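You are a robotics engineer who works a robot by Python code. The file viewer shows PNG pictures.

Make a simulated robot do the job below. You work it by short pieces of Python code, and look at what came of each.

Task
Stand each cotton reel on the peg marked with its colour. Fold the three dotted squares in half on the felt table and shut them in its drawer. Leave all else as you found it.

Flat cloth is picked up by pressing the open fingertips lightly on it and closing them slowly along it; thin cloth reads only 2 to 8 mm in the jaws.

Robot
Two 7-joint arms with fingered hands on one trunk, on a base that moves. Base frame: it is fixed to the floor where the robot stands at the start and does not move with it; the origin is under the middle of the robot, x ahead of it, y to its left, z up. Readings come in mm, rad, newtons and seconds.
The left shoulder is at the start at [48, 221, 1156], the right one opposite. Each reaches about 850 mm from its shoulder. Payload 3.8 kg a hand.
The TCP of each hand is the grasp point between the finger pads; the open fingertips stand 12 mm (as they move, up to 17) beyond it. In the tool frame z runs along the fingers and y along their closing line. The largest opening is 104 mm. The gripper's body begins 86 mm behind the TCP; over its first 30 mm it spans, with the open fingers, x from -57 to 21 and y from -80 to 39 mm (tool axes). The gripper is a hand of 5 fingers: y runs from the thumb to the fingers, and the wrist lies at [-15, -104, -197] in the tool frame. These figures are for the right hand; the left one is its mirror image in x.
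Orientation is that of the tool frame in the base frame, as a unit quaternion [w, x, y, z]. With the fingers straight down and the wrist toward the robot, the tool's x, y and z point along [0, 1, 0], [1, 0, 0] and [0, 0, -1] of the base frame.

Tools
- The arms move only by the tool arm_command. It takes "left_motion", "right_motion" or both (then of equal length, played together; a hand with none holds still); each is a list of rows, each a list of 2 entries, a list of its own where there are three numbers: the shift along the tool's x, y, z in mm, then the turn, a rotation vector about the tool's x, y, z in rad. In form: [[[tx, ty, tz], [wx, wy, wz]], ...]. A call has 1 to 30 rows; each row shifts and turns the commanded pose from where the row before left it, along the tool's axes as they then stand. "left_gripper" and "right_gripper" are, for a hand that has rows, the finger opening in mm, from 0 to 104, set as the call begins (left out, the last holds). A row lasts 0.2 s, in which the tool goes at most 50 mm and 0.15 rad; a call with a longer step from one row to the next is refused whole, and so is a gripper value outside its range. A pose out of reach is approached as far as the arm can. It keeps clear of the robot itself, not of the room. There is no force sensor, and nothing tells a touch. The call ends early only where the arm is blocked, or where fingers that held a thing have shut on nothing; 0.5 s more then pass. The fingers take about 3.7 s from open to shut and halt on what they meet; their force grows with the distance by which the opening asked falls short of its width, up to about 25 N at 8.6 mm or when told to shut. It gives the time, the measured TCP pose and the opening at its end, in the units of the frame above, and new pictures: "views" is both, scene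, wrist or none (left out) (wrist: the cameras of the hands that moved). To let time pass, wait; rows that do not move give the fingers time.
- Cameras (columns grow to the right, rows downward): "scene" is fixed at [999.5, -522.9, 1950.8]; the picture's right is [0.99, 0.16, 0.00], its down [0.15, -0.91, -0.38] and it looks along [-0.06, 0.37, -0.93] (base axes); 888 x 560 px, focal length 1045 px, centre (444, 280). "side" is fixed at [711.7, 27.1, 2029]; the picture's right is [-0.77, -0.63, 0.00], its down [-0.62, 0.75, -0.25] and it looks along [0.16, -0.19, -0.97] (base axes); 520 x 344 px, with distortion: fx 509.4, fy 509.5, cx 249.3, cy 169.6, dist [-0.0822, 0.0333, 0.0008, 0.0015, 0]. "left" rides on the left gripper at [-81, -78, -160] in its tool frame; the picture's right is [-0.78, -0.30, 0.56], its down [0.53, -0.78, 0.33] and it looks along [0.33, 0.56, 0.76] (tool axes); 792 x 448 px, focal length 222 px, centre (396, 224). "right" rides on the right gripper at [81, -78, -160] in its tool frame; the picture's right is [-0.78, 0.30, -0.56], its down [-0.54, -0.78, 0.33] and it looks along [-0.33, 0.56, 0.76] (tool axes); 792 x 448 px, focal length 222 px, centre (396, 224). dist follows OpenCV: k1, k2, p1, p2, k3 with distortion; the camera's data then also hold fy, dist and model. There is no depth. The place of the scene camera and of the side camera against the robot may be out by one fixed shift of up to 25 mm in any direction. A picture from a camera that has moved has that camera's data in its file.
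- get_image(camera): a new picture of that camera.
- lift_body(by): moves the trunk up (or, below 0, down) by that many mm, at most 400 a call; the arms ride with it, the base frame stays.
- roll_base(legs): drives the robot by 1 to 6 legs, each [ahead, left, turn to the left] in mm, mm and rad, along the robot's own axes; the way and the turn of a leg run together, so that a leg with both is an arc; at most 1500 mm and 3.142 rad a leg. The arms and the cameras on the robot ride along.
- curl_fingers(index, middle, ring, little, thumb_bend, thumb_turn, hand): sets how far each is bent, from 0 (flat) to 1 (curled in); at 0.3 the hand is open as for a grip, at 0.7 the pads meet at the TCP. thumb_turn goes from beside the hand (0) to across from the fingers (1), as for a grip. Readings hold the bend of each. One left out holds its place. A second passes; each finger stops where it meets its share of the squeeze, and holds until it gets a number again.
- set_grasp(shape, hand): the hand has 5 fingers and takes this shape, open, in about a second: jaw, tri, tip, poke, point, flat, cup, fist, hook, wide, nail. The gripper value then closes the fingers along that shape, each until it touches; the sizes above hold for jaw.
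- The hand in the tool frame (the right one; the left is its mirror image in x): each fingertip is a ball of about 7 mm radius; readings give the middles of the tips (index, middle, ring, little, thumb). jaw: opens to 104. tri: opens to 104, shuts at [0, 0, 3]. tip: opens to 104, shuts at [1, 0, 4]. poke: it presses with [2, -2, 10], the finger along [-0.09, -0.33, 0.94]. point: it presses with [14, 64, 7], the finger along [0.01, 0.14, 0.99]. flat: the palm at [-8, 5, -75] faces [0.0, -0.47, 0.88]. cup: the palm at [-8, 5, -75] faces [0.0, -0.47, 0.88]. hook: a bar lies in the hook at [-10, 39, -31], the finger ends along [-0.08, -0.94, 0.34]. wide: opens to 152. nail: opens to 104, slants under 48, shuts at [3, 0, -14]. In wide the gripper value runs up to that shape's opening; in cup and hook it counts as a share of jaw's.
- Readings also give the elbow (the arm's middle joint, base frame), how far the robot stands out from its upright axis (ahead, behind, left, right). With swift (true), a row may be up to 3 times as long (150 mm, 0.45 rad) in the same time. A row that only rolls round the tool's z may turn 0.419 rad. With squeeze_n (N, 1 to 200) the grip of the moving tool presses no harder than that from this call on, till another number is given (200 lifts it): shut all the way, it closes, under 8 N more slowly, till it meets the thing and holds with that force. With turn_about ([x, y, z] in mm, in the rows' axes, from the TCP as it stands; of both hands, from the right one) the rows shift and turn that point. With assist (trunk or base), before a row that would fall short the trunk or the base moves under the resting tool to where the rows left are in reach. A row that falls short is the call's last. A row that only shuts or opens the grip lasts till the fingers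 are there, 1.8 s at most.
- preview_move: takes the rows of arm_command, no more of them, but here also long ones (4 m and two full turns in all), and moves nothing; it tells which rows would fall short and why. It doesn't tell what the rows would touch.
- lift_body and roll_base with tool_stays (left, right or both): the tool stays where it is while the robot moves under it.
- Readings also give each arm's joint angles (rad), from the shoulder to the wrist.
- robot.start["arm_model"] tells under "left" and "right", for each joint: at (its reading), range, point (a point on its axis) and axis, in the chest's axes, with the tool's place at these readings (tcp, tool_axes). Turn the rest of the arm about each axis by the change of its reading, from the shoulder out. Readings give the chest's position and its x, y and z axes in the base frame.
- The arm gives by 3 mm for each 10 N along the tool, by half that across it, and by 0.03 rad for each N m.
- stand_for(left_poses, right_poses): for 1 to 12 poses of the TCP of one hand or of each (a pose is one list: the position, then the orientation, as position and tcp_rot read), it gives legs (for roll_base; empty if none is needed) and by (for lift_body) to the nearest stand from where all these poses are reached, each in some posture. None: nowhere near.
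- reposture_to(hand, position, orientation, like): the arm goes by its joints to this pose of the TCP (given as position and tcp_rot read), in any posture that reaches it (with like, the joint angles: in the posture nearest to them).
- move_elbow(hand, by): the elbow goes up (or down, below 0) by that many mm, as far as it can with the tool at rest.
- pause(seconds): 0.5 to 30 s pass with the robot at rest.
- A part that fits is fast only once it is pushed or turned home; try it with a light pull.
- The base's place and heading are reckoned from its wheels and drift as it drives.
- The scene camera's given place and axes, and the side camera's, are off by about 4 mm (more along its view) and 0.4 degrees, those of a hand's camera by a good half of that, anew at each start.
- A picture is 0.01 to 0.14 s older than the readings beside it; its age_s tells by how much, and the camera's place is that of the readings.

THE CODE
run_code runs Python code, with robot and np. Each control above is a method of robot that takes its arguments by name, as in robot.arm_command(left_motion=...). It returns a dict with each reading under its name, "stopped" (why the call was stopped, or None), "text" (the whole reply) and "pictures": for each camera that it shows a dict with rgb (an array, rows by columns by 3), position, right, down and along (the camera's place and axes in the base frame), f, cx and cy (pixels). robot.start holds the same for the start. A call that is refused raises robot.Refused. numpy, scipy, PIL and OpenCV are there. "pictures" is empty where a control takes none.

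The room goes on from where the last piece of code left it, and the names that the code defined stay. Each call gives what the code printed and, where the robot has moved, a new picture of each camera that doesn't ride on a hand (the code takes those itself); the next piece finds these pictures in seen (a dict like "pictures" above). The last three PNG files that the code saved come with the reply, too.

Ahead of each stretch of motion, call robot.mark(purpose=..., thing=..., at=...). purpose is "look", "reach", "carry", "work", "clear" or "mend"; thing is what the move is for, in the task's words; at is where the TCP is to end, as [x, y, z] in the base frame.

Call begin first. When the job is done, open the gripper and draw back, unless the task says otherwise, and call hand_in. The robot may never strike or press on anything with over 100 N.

Request:
begin()

```text
The code runs in /workdir/runs/start0.
time_s: 0.0
left_position: [588.4, 81.9, 898.2]
left_tcp_rot: [-0.002, 0.708, 0.706, -0.002]
left_finger_gap: 103.7
left_shape: jaw
left_bend: [0.3, 0.3, 0.3, 0.3, 0.3, 0.97]
left_fingertips: [[-5.4, 57.8, 3.1], [10.4, 59.1, 3.5], [28.3, 59.9, 1.1], [43.0, 56.6, -18.8], [0.9, -58.6, 1.3]]
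left_joint angles: [0.808, 0.222, -0.56, 1.684, 0.206, -1.592, 0.567]
left_elbow: [248.0, 269.9, 946.1]
right_position: [455.1, -357.4, 850.3]
right_tcp_rot: [-0.002, 0.706, 0.708, 0.001]
right_finger_gap: 103.7
right_shape: jaw
right_bend: [0.3, 0.3, 0.3, 0.3, 0.3, 0.97]
right_fingertips: [[5.7, 57.9, 2.5], [-10.8, 58.8, 3.9], [-27.9, 59.3, 0.2], [-42.9, 57.0, -19.1], [0.0, -59.2, 2.4]]
right_joint angles: [-0.143, 1.11, 0.152, 2.121, 0.836, -1.093, 0.478]
right_elbow: [42.2, -485.1, 1026.1]
trunk travel left (down, up): [-233.0, 223.0]
robot x, y, heading: [-1.3, -2.9, 0.001]
stands out: [670.0, 320.0, 340.0, 560.0]
chest position: [8.4, -0.1, 1160.6]
chest axes: [[0.9913, 0.0, -0.1317], [0.0, 1.0, 0.0001], [0.1317, -0.0001, 0.9913]]
at 0 s; pictures: scene, side
```

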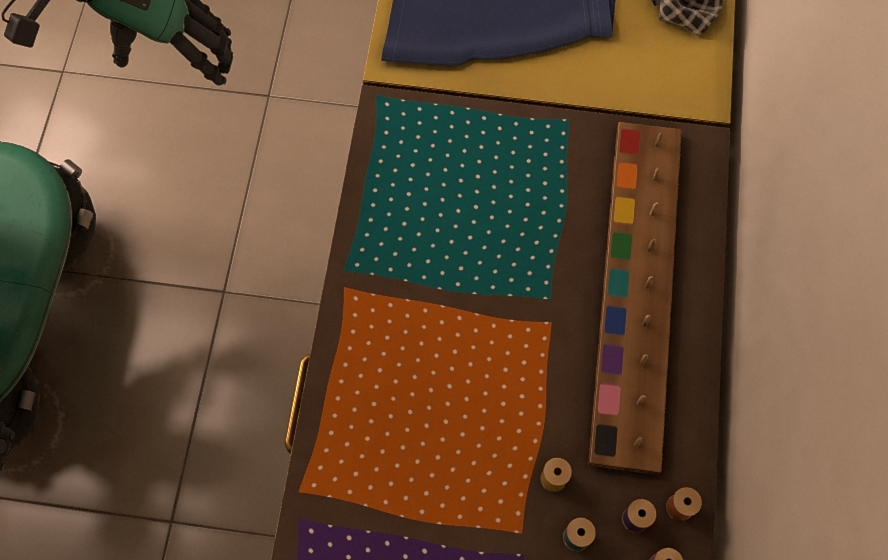

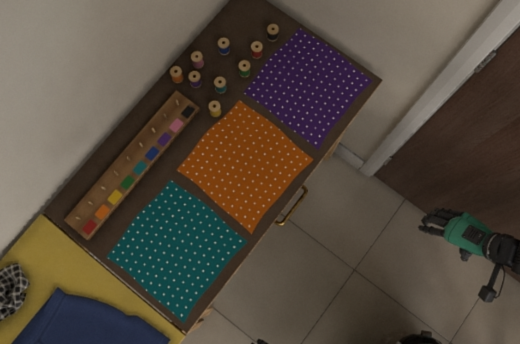

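```python
import numpy as np, cv2, json
from PIL import Image
print(robot.start.keys())
for k,v in robot.start.items():
    if k not in ('pictures','text'): print(k, v)
for c,p in robot.start['pictures'].items():
    print(c,{k:v for k,v in p.items() if k!='rgb'}, p['rgb'].shape)
L=robot.get_image(camera='left'); R=robot.get_image(camera='right')
print(L.keys())
for r in (L,R):
    for c,p in r['pictures'].items():
        print(c,{k:v for k,v in p.items() if k!='rgb'}, p['rgb'].shape)
        Image.fromarray(p['rgb']).resize((1584,896),Image.LANCZOS).save(f'{c}.png')
Image.fromarray(robot.start['pictures']['side']['rgb']).resize((1560,1032),Image.LANCZOS).save('side.png')
```

```text
dict_keys(['stopped', 'text', 'time_s', 'left_position', 'left_tcp_rot', 'left_finger_gap', 'left_shape', 'left_bend', 'left_fingertips', 'left_joint angles', 'left_elbow', 'right_position', 'right_tcp_rot', 'right_finger_gap', 'right_shape', 'right_bend', 'right_fingertips', 'right_joint angles', 'right_elbow', 'trunk travel left (down, up)', 'robot x, y, heading', 'stands out', 'chest position', 'chest axes', 'pictures', 'arm_model'])
stopped None
time_s 0.0
left_position [588.4, 81.9, 898.2]
left_tcp_rot [-0.002, 0.708, 0.706, -0.002]
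left_finger_gap 103.7
left_shape jaw
left_bend [0.3, 0.3, 0.3, 0.3, 0.3, 0.97]
left_fingertips [[-5.4, 57.8, 3.1], [10.4, 59.1, 3.5], [28.3, 59.9, 1.1], [43.0, 56.6, -18.8], [0.9, -58.6, 1.3]]
left_joint angles [0.808, 0.222, -0.56, 1.684, 0.206, -1.592, 0.567]
left_elbow [248.0, 269.9, 946.1]
right_position [455.1, -357.4, 850.3]
right_tcp_rot [-0.002, 0.706, 0.708, 0.001]
right_finger_gap 103.7
right_shape jaw
right_bend [0.3, 0.3, 0.3, 0.3, 0.3, 0.97]
right_fingertips [[5.7, 57.9, 2.5], [-10.8, 58.8, 3.9], [-27.9, 59.3, 0.2], [-42.9, 57.0, -19.1], [0.0, -59.2, 2.4]]
right_joint angles [-0.143, 1.11, 0.152, 2.121, 0.836, -1.093, 0.478]
right_elbow [42.2, -485.1, 1026.1]
trunk travel left (down, up) [-233.0, 223.0]
robot x, y, heading [-1.3, -2.9, 0.001]
stands out [670.0, 320.0, 340.0, 560.0]
chest position [8.4, -0.1, 1160.6]
chest axes [[0.9913, 0.0, -0.1317], [0.0, 1.0, 0.0001], [0.1317, -0.0001, 0.9913]]
arm_model {'left': {'at': [0.80721, 0.22096, -0.56043, 1.68337, 0.20647, -1.59244, 0.56776], 'range': [[-1.15192, 2.96706], [-0.40143, 2.56563], [-2.56563, 2.56563], [0.03491, 2.51327], [-2.86234, 2.86234], [-2.00713, 2.00713], [-3.00197, 3.00197]], 'point': [[39.7, 152.2, 0.2], [39.7, 221.2, 0.2], [101.5, 240.4, -58.9], [265.4, 269.8, -181.0], [349.9, 217.9, -135.7], [480.6, 97.4, -1.0], [519.0, 97.3, -40.3]], 'axis': [[0.0, -1.0, 0.0001], [0.6913, 0.0001, 0.7226], [-0.705, -0.219, 0.6745], [-0.2334, -0.8265, -0.5123], [-0.5862, 0.5399, -0.604], [-0.3875, -0.8416, -0.3762], [-0.6986, 0.0018, 0.7155]], 'slides': [False, False, False, False, False, False, False], 'tcp': [609.3, 82.1, -183.3], 'tool_axes': [[0.0032, 1.0, 0.0007], [0.9919, -0.0033, 0.1274], [0.1274, 0.0002, -0.9919]]}, 'right': {'at': [-0.14399, 1.10916, 0.15184, 2.12127, 0.83671, -1.09205, 0.47752],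 'range': [[-1.15192, 2.96706], [-0.40143, 2.56563], [-2.56563, 2.56563], [0.03491, 2.51327], [-2.86234, 2.86234], [-2.00713, 2.00713], [-3.00197, 3.00197]], 'point': [[39.7, -152.0, 0.2], [39.7, -221.0, 0.2], [34.1, -299.4, -38.4], [50.6, -484.5, -128.7], [157.2, -465.0, -116.4], [354.3, -373.3, -66.4], [392.8, -373.0, -105.6]], 'axis': [[0.0, -1.0, 0.0001], [-0.9897, 0.0, 0.1432], [-0.0638, -0.8954, -0.4407], [-0.023, -0.4402, 0.8976], [0.8837, 0.411, 0.2241], [0.3317, -0.8876, 0.3196], [0.7003, 0.0046, -0.7138]], 'slides': [False, False, False, False, False, False, False], 'tcp': [483.3, -357.3, -248.4], 'tool_axes': [[-0.0041, 1.0, 0.0025], [0.9915, 0.0038, 0.1297], [0.1297, 0.003, -0.9916]]}}
scene {'position': array([ 999.5, -522.9, 1950.8]), 'right': array([0.9874, 0.1583, 0.    ]), 'down': array([ 0.1466, -0.9144, -0.3773]), 'along': array([-0.0597,  0.3725, -0.9261]), 'f': 1045.0, 'cx': 444.0, 'cy': 280.0, 'age_s': 0.085} (560, 888, 3)
right {'position': array([ 377.5, -277.7, 1010.4]), 'right': array([ 0.3017, -0.7757,  0.5542]), 'down': array([-0.7745, -0.5385, -0.3322]), 'along': array([ 0.5561, -0.3289, -0.7632]), 'f': 222.1, 'cx': 396.0, 'cy': 224.0, 'age_s': 0.04} (448, 792, 3)
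left {'position': array([ 510.2,    1.4, 1058.7]), 'right': array([-0.2995, -0.7758, -0.5553]), 'down': array([-0.7776,  0.5357, -0.3292]), 'along': array([ 0.5529,  0.3333, -0.7638]), 'f': 222.1, 'cx': 396.0, 'cy': 224.0, 'age_s': 0.035} (448, 792, 3)
side {'position': array([ 711.7,   27.1, 2029. ]), 'right': array([-0.7726, -0.6349,  0.    ]), 'down': array([-0.6151,  0.7484, -0.2481]), 'along': array([ 0.1575, -0.1916, -0.9687]), 'f': 509.4, 'cx': 249.3, 'cy': 169.6, 'fy': 509.5, 'dist': array([-0.0822,  0.0333,  0.0008,  0.0015,  0.    ]), 'model': 'radial', 'age_s': 0.068} (344, 520, 3)
dict_keys(['stopped', 'text', 'taken', 'pictures'])
left {'position': array([ 510.2,    1.4, 1058.7]), 'right': array([-0.2995, -0.7758, -0.5553]), 'down': array([-0.7776,  0.5357, -0.3292]), 'along': array([ 0.5529,  0.3333, -0.7638]), 'f': 222.1, 'cx': 396.0, 'cy': 224.0, 'age_s': 0.035} (448, 792, 3)
right {'position': array([ 377.5, -277.7, 1010.4]), 'right': array([ 0.3017, -0.7757,  0.5542]), 'down': array([-0.7745, -0.5385, -0.3322]), 'along': array([ 0.5561, -0.3289, -0.7632]), 'f': 222.1, 'cx': 396.0, 'cy': 224.0, 'age_s': 0.04} (448, 792, 3)
at 0 s; pictures: left.png, right.png, side.png
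```

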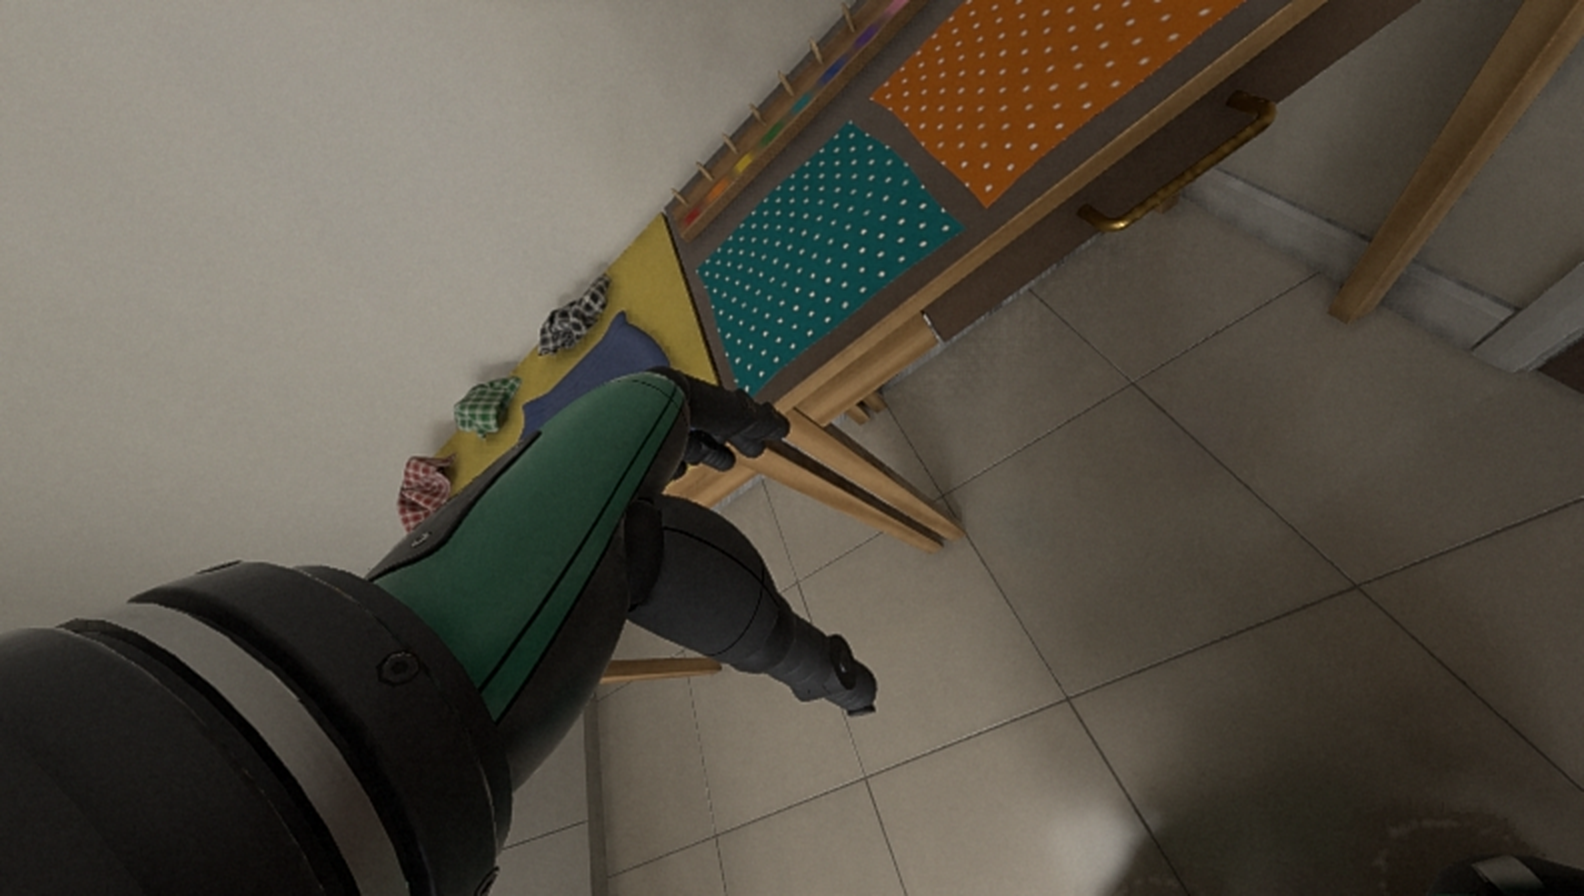

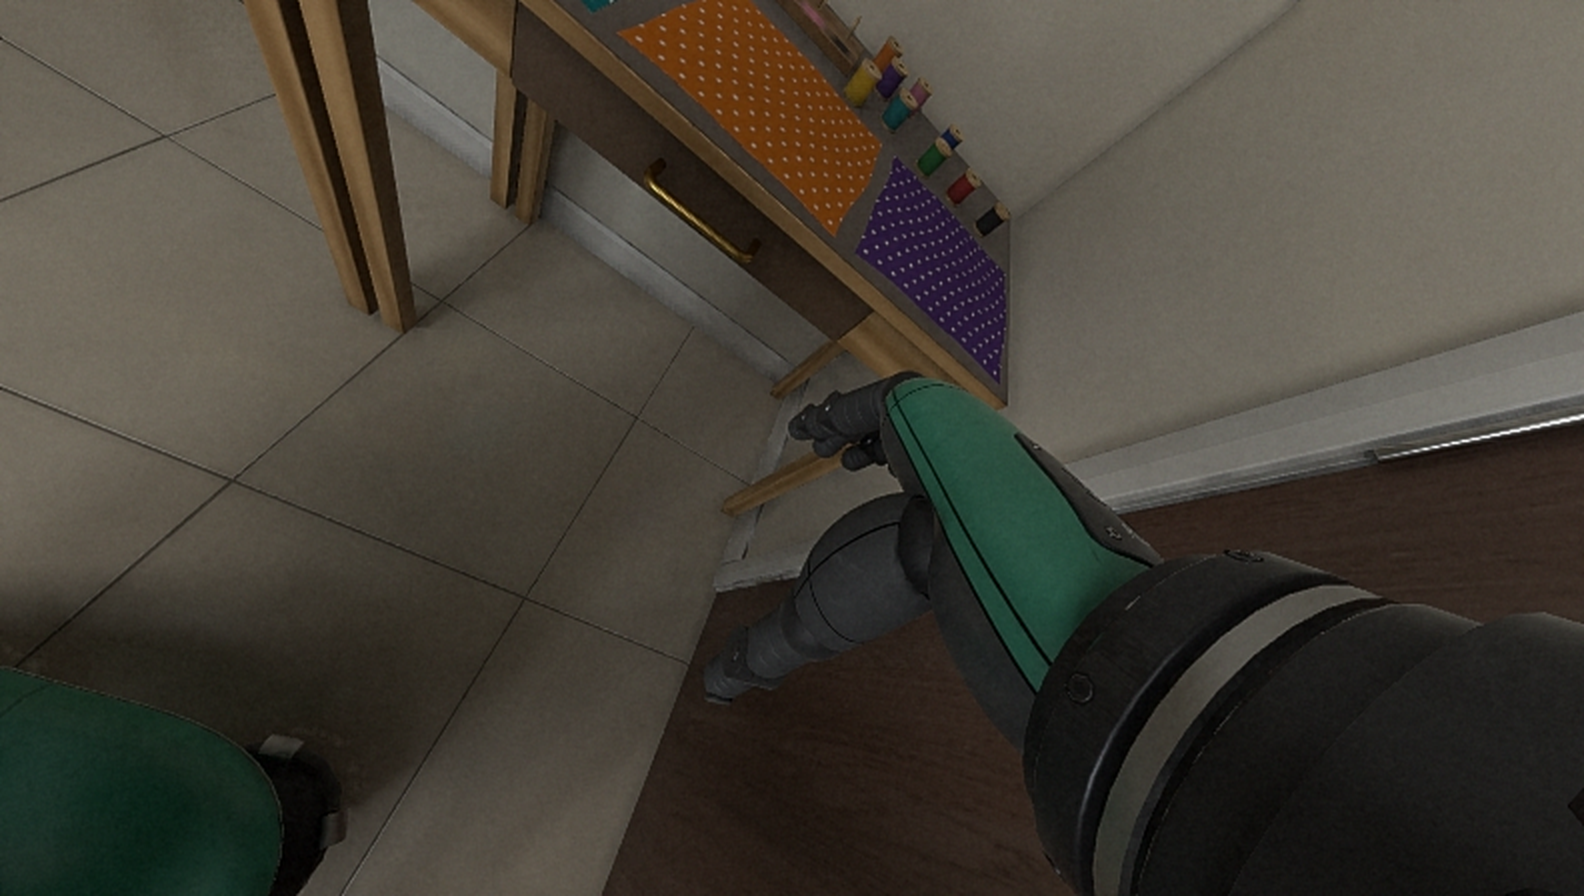

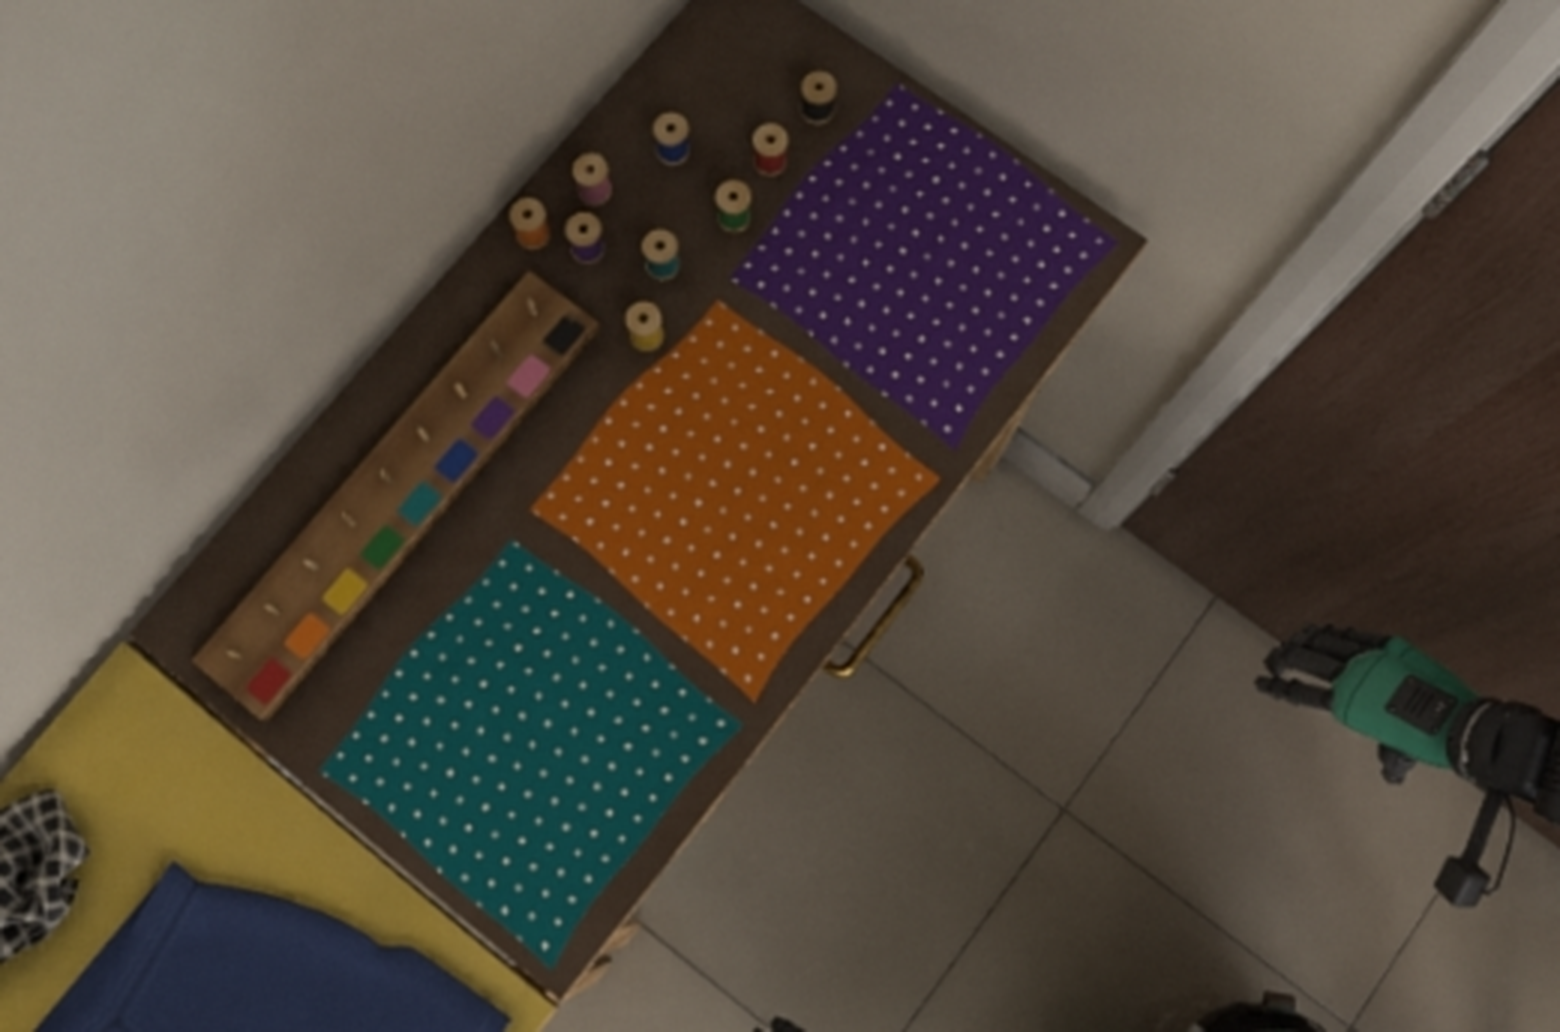

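```python
from scipy.spatial.transform import Rotation as Rot
from scipy.optimize import least_squares
P0=dict(robot.start['pictures']); P0['left']=L['pictures']['left']; P0['right']=R['pictures']['right']
def camR(c):
    M=np.array([c['right'],c['down'],c['along']],float); U,_,Vt=np.linalg.svd(M); return U@Vt
def ray(c,u,v):
    fy=c.get('fy',c['f'])
    if 'dist' in c:
        K=np.array([[c['f'],0,c['cx']],[0,fy,c['cy']],[0,0,1.]])
        x,y=cv2.undistortPoints(np.array([[[u,v]]],float),K,np.array(c['dist'],float))[0,0]
    else: x,y=(u-c['cx'])/c['f'],(v-c['cy'])/fy
    d=camR(c).T@np.array([x,y,1.]); return np.array(c['position'],float), d/np.linalg.norm(d)
def onz(c,u,v,z):
    o,d=ray(c,u,v); return o+d*(z-o[2])/d[2]
def proj(c,p):
    q=camR(c)@(np.array(p,float)-c['position']); x,y=q[0]/q[2],q[1]/q[2]
    if 'dist' in c:
        k1,k2,p1,p2,k3=c['dist']; r2=x*x+y*y; s=1+k1*r2+k2*r2**2+k3*r2**3
        x,y=x*s+2*p1*x*y+p2*(r2+2*x*x), y*s+p1*(r2+2*y*y)+2*p2*x*y
    return np.array([c['f']*x+c['cx'], c.get('fy',c['f'])*y+c['cy']])
def tri(obs):
    A=np.zeros((3,3));b=np.zeros(3);rs=[]
    for c,u,v in obs:
        o,d=ray(c,u,v);M=np.eye(3)-np.outer(d,d);A+=M;b+=M@o;rs.append((o,M))
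    p=np.linalg.solve(A,b); return p,[round(float(np.linalg.norm(M@(p-o))),1) for o,M in rs]
def crop(c,box,s,name,gain=1.0,grid=None):
    rgb=c['rgb'] if isinstance(c,dict) else c
    x0,y0,x1,y1=box; im=rgb[y0:y1,x0:x1].astype(float)
    if gain!=1: im=255*(im/255)**(1/gain)
    im=cv2.resize(im.clip(0,255).astype(np.uint8),None,fx=s,fy=s,interpolation=cv2.INTER_CUBIC)
    if grid:
        for x in range((x0//grid+1)*grid,x1,grid):
            X=int((x-x0+.5)*s); cv2.line(im,(X,0),(X,8),(255,255,0),1); cv2.putText(im,str(x),(X-12,22),0,.4,(255,255,0),1)
        for y in range((y0//grid+1)*grid,y1,grid):
            Y=int((y-y0+.5)*s); cv2.line(im,(0,Y),(8,Y),(255,255,0),1); cv2.putText(im,str(y),(10,Y+4),0,.4,(255,255,0),1)
    if name: Image.fromarray(im).save(name)
    return im
np.set_printoptions(precision=1,suppress=True,linewidth=160)
sc,sd,lc,rc=P0['scene'],P0['side'],P0['left'],P0['right']
f3=lambda x,y:((x+.5)/3-.5,(y+.5)/3-.5); f2=lambda x,y:((x+.5)/2-.5,(y+.5)/2-.5)
pts={'teal_nl':((376,96),f3(551,968),None,None),
'teal_fl':((569,120),f3(322,773),f2(698,271),None),
'teal_fr':((550,298),f3(514,541),f2(850,121),None),
'teal_nr':((344,271),f3(742,722),f2(962,230),None),
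'or_nl':((345,288),f3(755,701),f2(987,208),f2(618,34)),
'or_fl':((551,323),f3(531,511),f2(871,98),None),
'or_fr':((522,532),f3(720,300),None,f2(882,146)),
'or_nr':((299,492),f3(939,480),None,f2(836,235)),
'pu_nl':((299,519),f3(957,449),None,f2(856,252)),
'pu_fl':(None,f3(731,278),None,f2(896,157)),
'pu_nr':(None,f3(1118,241),None,f2(1000,383)),
'pu_fr':(None,f3(901,84),None,f2(1005,274)),
}
for k,v in pts.items():
    ob=[(c,*p) for c,p in zip((sc,sd,lc,rc),v) if p is not None]
    print(k,*tri(ob), '| fixed',*(tri(ob[:2]) if v[0] else []))
crop(sc,(520,100,740,560),3,'a.png',1.4,20)
crop(sd,(150,10,300,130),8,'b.png',1.4,10)
crop(rc,(300,0,520,150),6,'c.png',1.5,10)
```

```text
teal_nl [799.1 165.1 817.6] [3.4, 3.4] | fixed [799.1 165.1 817.6] [3.4, 3.4]
teal_fl [1046.1  177.1  771.6] [18.6, 4.0, 15.1] | fixed [1041.1  171.2  810.9] [6.3, 6.3]
teal_fr [1050.1  -69.   773.8] [15.8, 5.3, 12.6] | fixed [1047.4  -69.1  809.2] [5.3, 5.3]
teal_nr [801.3 -72.3 781. ] [11.6, 7.4, 9.2] | fixed [805.6 -74.3 814.1] [2.7, 2.7]
or_nl [806.3 -95.6 769.7] [17.2, 4.8, 6.8, 8.9] | fixed [809.4 -93.8 809.3] [3.6, 3.6]
or_fl [1055.7  -99.   772.8] [14.6, 4.7, 12.6] | fixed [1053.4  -97.9  805.4] [4.2, 4.2]
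or_fr [1056.4 -344.7  764.3] [12.8, 10.2, 6.7] | fixed [1051.2 -340.6  807.1] [4.2, 4.2]
or_nr [ 803.9 -338.6  771.1] [9.8, 7.1, 5.9] | fixed [ 806.7 -334.8  803.1] [1.9, 1.9]
pu_nl [ 809.4 -368.   770. ] [10.0, 9.3, 5.3] | fixed [ 812.2 -364.3  805.9] [3.0, 3.0]
pu_fl [1066.4 -375.8  758.7] [3.4, 3.4] | fixed
pu_nr [ 822.1 -621.1  762. ] [7.1, 7.1] | fixed
pu_fr [1070.2 -622.1  758.9] [7.4, 7.4] | fixed
at 0 s; pictures: a.png, b.png, c.png
```

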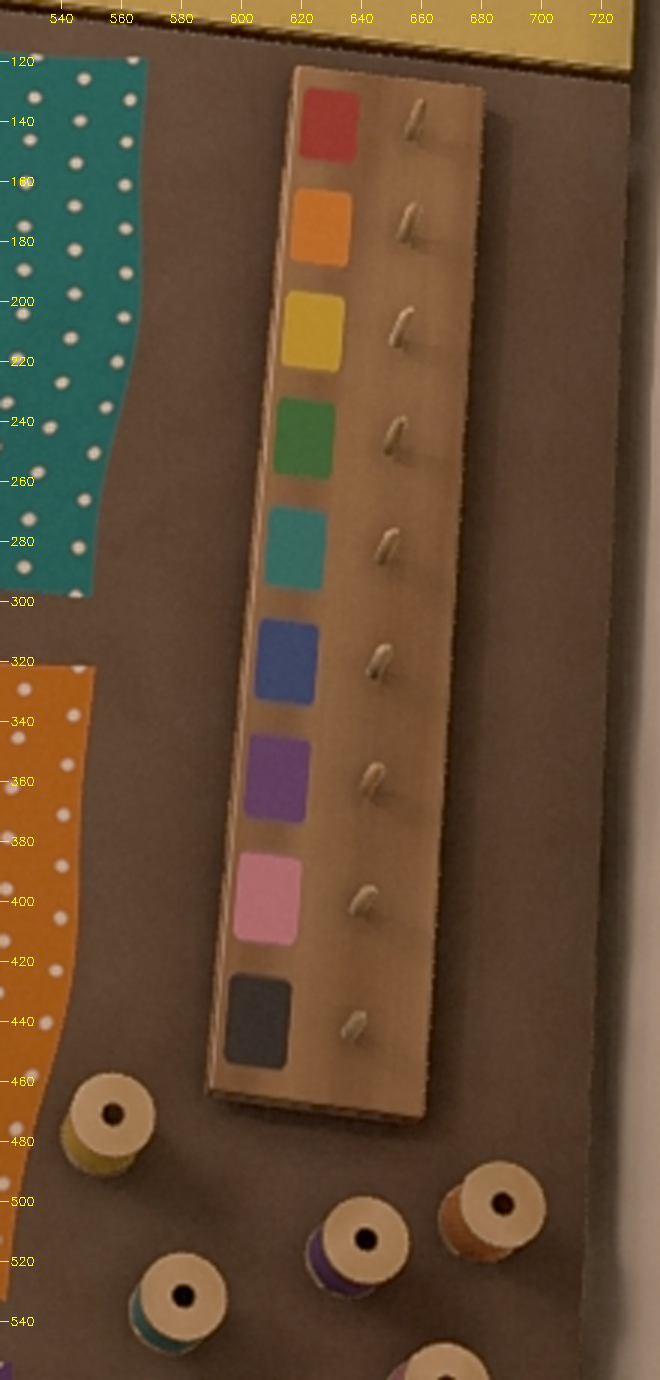

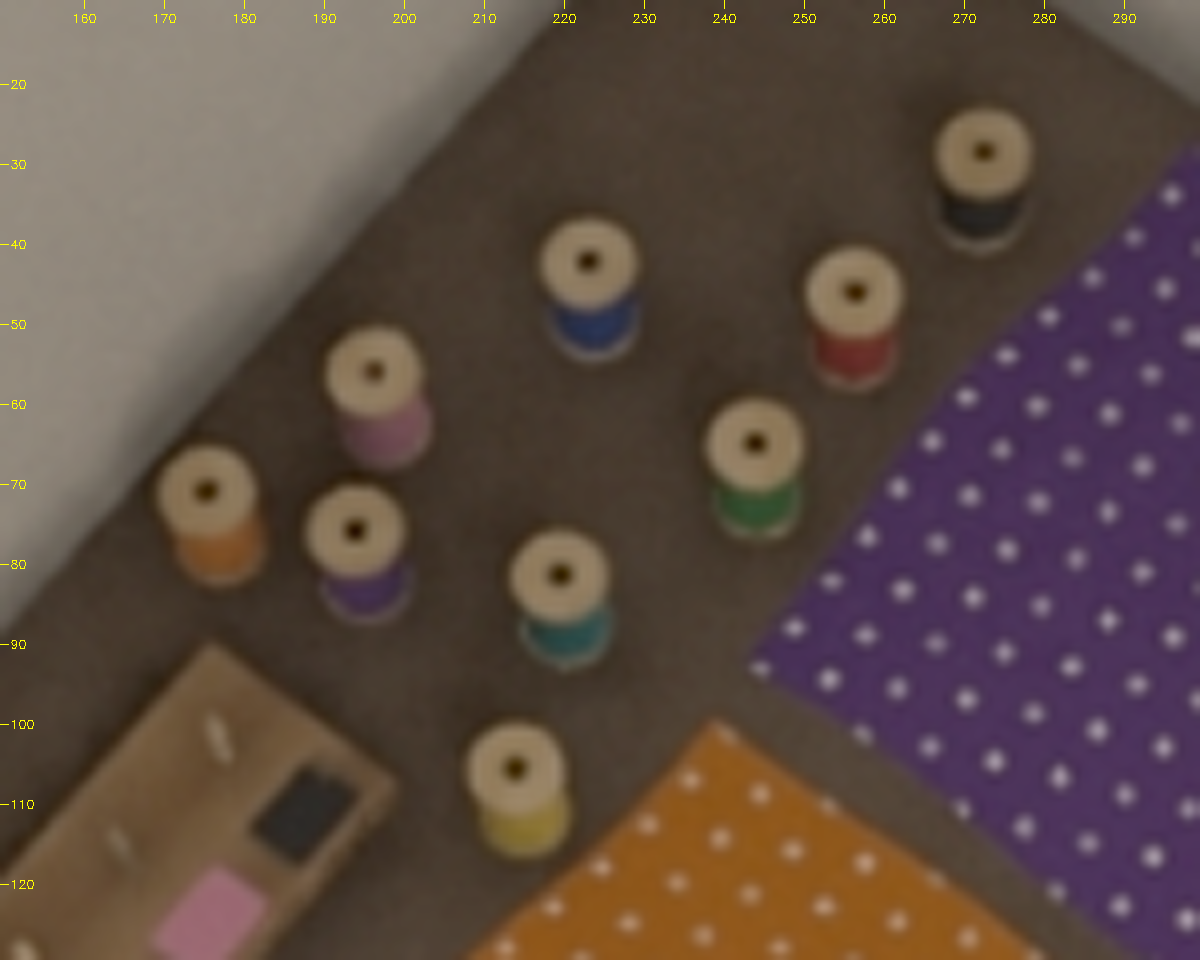

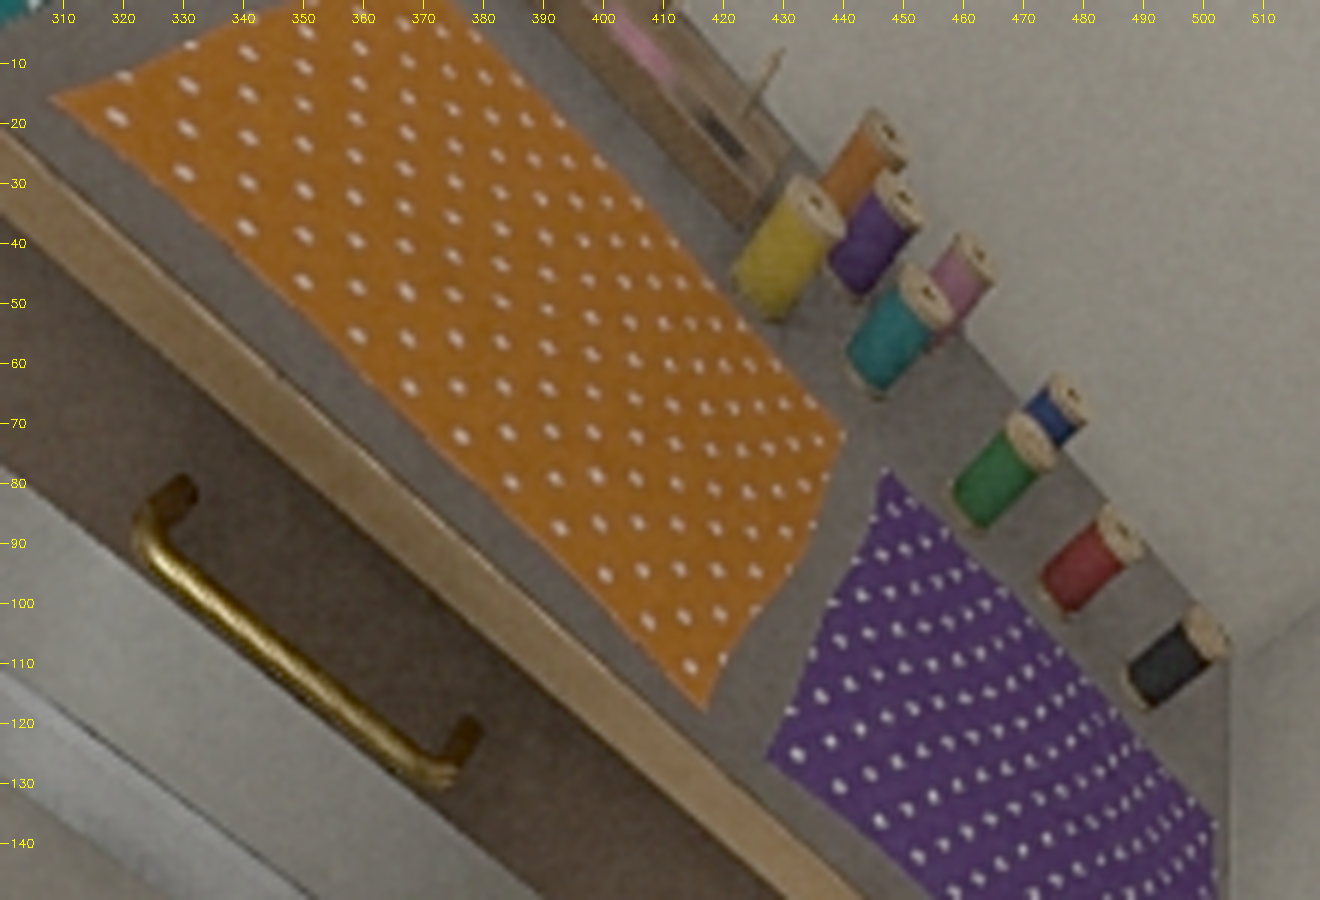

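```python
crop(lc,(320,0,520,130),7,'a.png',1.5,10)
crop(sd,(55,80,205,245),7,'b.png',1.4,10)
crop(lc,(440,0,700,190),5,'c.png',1.6,10)
q=[0,.7071,.7071,0]
for name,ps in {'pegs':[[1180,150,850],[1180,-240,850]],'all':[[1180,150,850],[1180,-240,850],[1100,-560,800],[1215,-300,800]],'reels':[[1100,-560,800],[1215,-300,800]]}.items():
    try: print(name, robot.stand_for(right_poses=[p+q for p in ps])['text'])
    except Exception as e: print(name,e)
```

```text
pegs legs: [[450.0, 75.0, 0.0], [0.0, 0.0, 0.524]]
by: -100.0
all legs: [[525.0, 0.0, 0.0], [0.0, 0.0, 0.262]]
by: -200.0
reels legs: [[525.0, -75.0, 0.0]]
by: -100.0
at 0 s; pictures: scene, side, a.png, b.png, c.png
```

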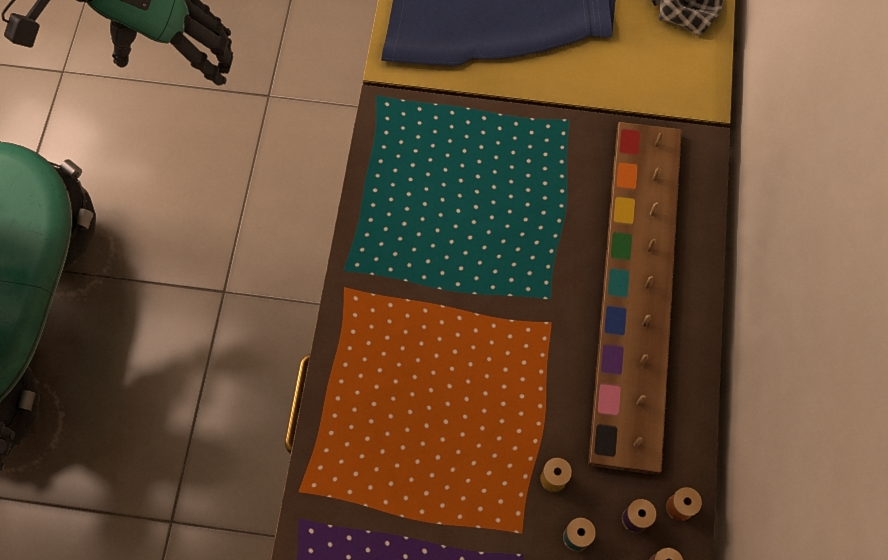

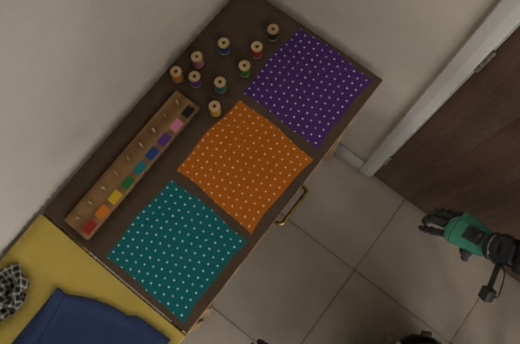

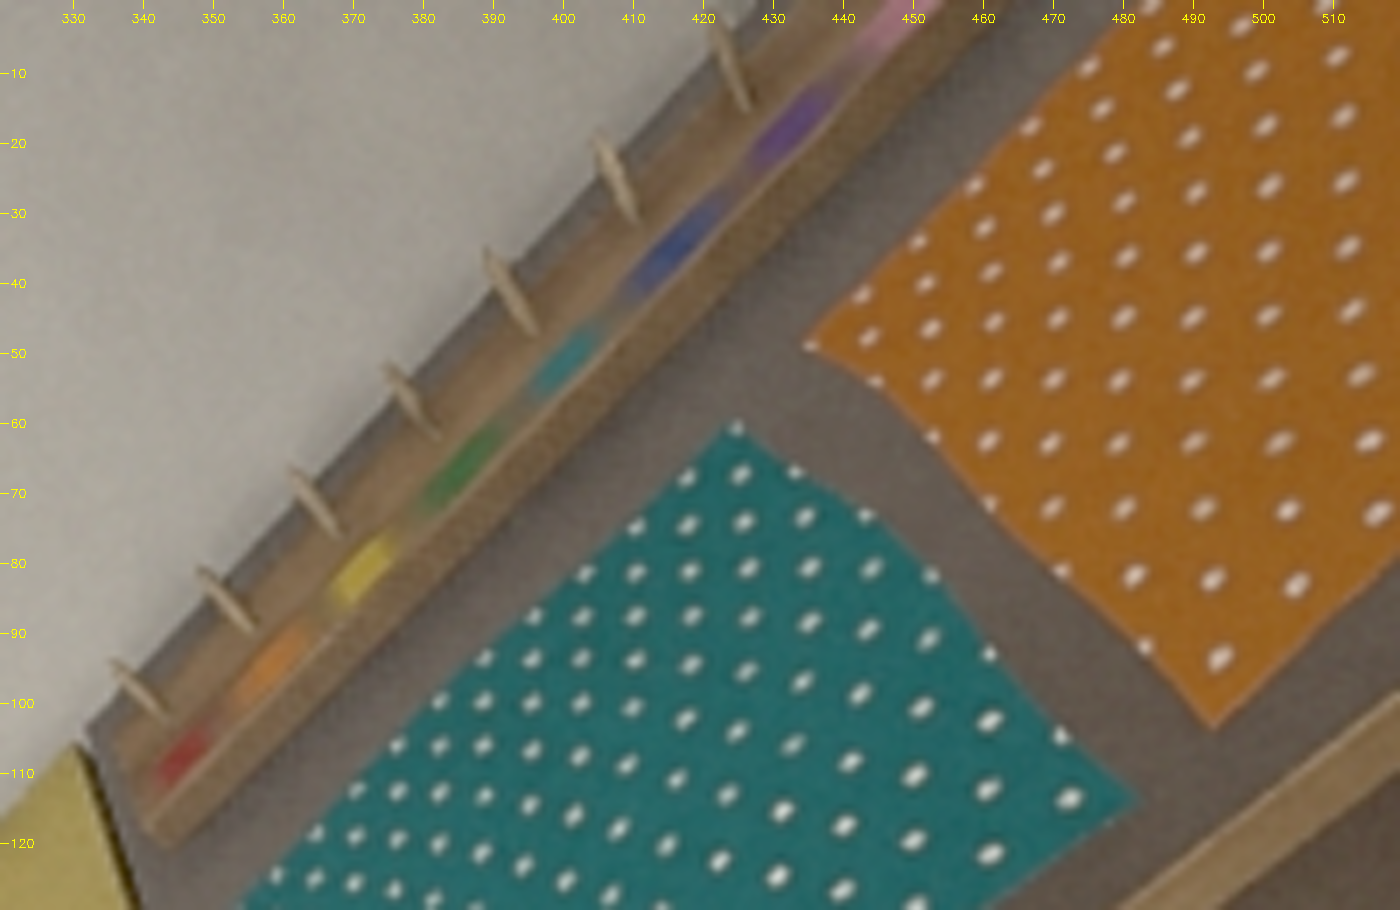

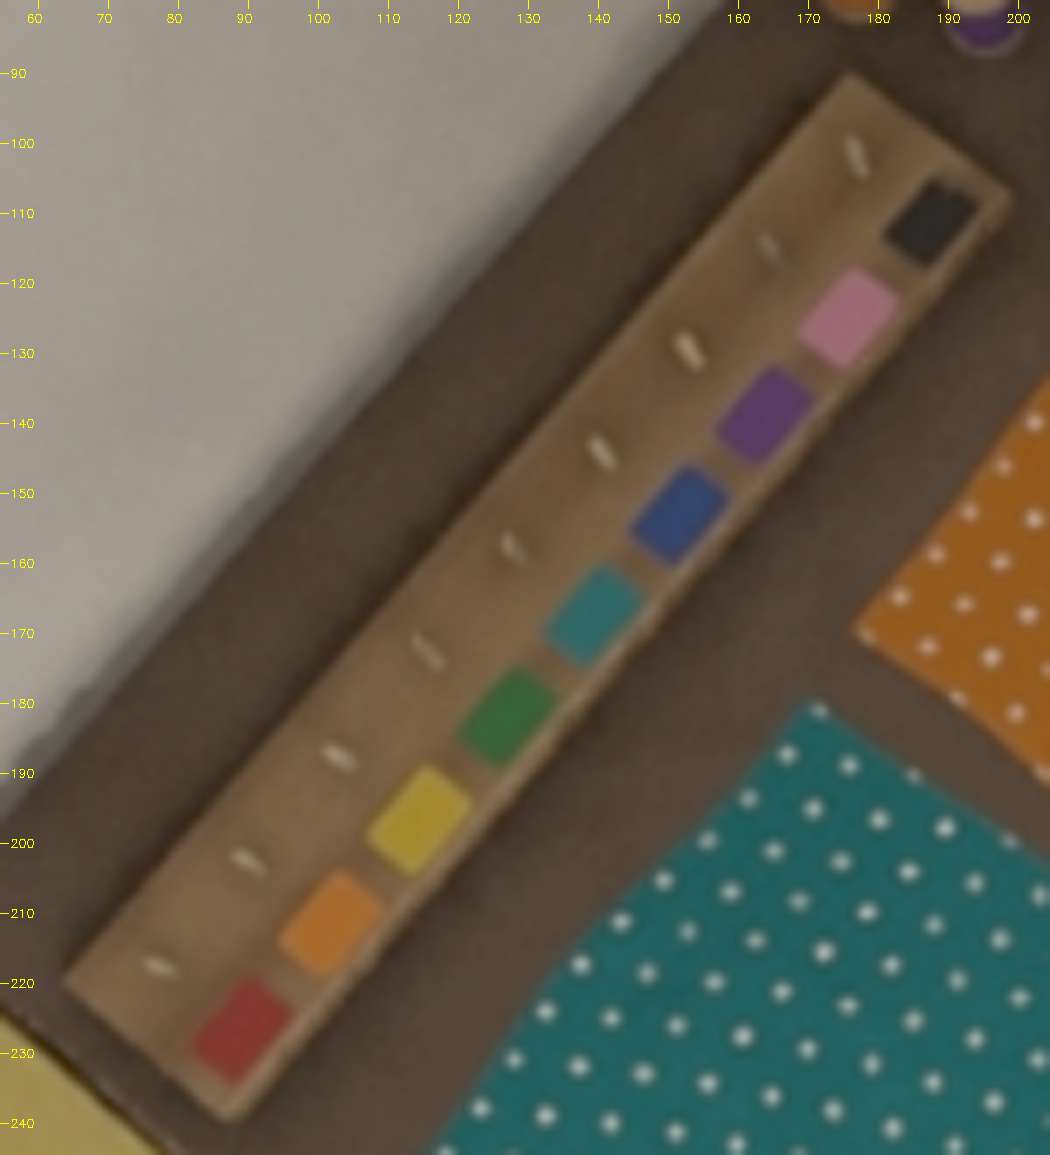

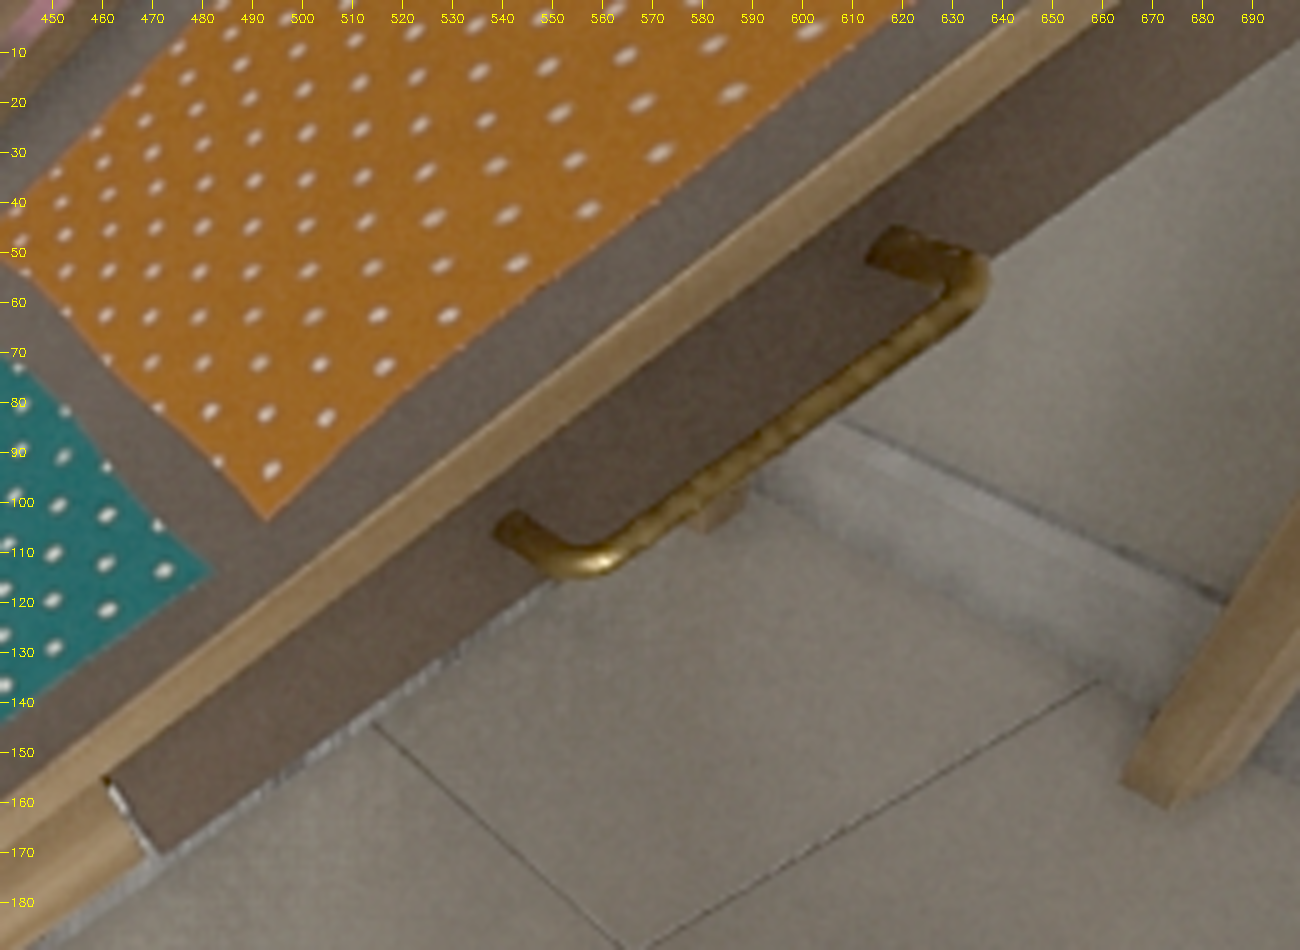

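```python
from scipy import ndimage as ndi
def dots(c,thr=18):
    im=c['rgb'].astype(np.float32); g=im.min(2)
    th=cv2.morphologyEx(g,cv2.MORPH_TOPHAT,cv2.getStructuringElement(cv2.MORPH_ELLIPSE,(11,11)))
    sm=cv2.GaussianBlur(th,(0,0),0.8)
    mx=(sm==ndi.maximum_filter(sm,5))&(sm>thr)
    out=[]
    for v,u in zip(*np.nonzero(mx)):
        r=3
        if v<r or u<r or v>=g.shape[0]-r or u>=g.shape[1]-r: continue
        w=sm[v-r:v+r+1,u-r:u+r+1]-0.4*sm[v,u]; w=w.clip(0)
        lab,_=ndi.label(w>0); w=w*(lab==lab[r,r])
        yy,xx=np.mgrid[-r:r+1,-r:r+1]; out.append((u+(w*xx).sum()/w.sum(),v+(w*yy).sum()/w.sum()))
    return np.array(out)
cams0={'scene':sc,'side':sd,'left':lc,'right':rc}
D={k:dots(c) for k,c in cams0.items()}
fl={'scene':[(268,95),(224,290),(172,522),(62,72)],'side':[f3(1063,808)],'left':[f2(*p) for p in[(1132,384),(1356,584),(1068,699),(945,495),(866,778)]],'right':[f2(*p) for p in [(441,300),(235,481),(165,135),(638,417),(526,598)]]}
for k in fl: print(k,[onz(cams0[k],*p,0)[:2].round() for p in fl[k]])
def adj(c,x):
    d=dict(c); M=camR(c)@Rot.from_rotvec(x[3:6]).as_matrix().T
    d['position']=np.array(c['position'])+x[:3]; d['right'],d['down'],d['along']=M; return d
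names=list(cams0)
tracks=[('t',[(n,p) for n,p in zip(names,v) if p is not None]) for v in pts.values()]
ft=[]
for k in fl:
    for p in fl[k]:
        w=onz(cams0[k],*p,0)
        for t in ft:
            if np.linalg.norm(t[0]-w)<90: t[1].append((k,p)); break
        else: ft.append((w,[(k,p)]))
ftr=[('f',t[1]) for t in ft if len(t[1])>1]
def solve(tracks,sig):
    def res(x):
        cs={n:adj(cams0[n],x[6*i:6*i+6]) for i,n in enumerate(names)}; r=[]
        for i,n in enumerate(names):
            r+=list(x[6*i:6*i+3]/(14 if i<2 else 3.5))+list(x[6*i+3:6*i+6]/(0.005 if i<2 else 0.006))
        for (kind,ob),s in zip(tracks,sig):
            z=x[24] if kind=='t' else 0
            W=[onz(cs[n],*p,z) for n,p in ob]; w=np.array([{'scene':1,'side':.4,'left':.15,'right':.1}[n] for n,p in ob])
            m=(np.array(W)*w[:,None]).sum(0)/w.sum()
            for n,p in ob: r+=list((proj(cs[n],m)-p)/s)
        return np.array(r)
    s=least_squares(res,np.r_[np.zeros(24),770.],x_scale=np.r_[np.tile([1,1,1,.001,.001,.001],4),1],loss='soft_l1')
    return s
s=solve(tracks+ftr,[0.7]*len(tracks)+[0.7]*len(ftr))
x=s.x
for i,n in enumerate(names): print(n,x[6*i:6*i+3],np.degrees(x[6*i+3:6*i+6]).round(2).tolist())
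print(x[24],np.abs(s.fun[24:]).mean())
C={n:adj(cams0[n],x[6*i:6*i+6]) for i,n in enumerate(names)}; ZT=x[24]
```

```text
scene [array([427., 630.]), array([441., 170.]), array([ 455., -293.]), array([-32., 616.])]
side [array([ 467., -324.])]
left [array([ 916., -312.]), array([ 467., -328.]), array([452., 128.]), array([905., 133.]), array([439., 581.])]
right [array([911., 153.]), array([460., 135.]), array([899., 606.]), array([ 926., -300.]), array([ 473., -315.])]
scene [  7.1  -8.3 -21.3] [-0.42, -0.13, 0.09]
side [ 9.  -5.6 -6.8] [0.26, 0.07, 0.01]
left [ 1.6  3.  -1.6] [0.28, -0.27, 0.15]
right [-3.1 -1.7  3.3] [-0.0, -0.08, -0.22]
759.5535681498752 0.47106563051725464
at 0 s; pictures: none, as the robot has not moved
```

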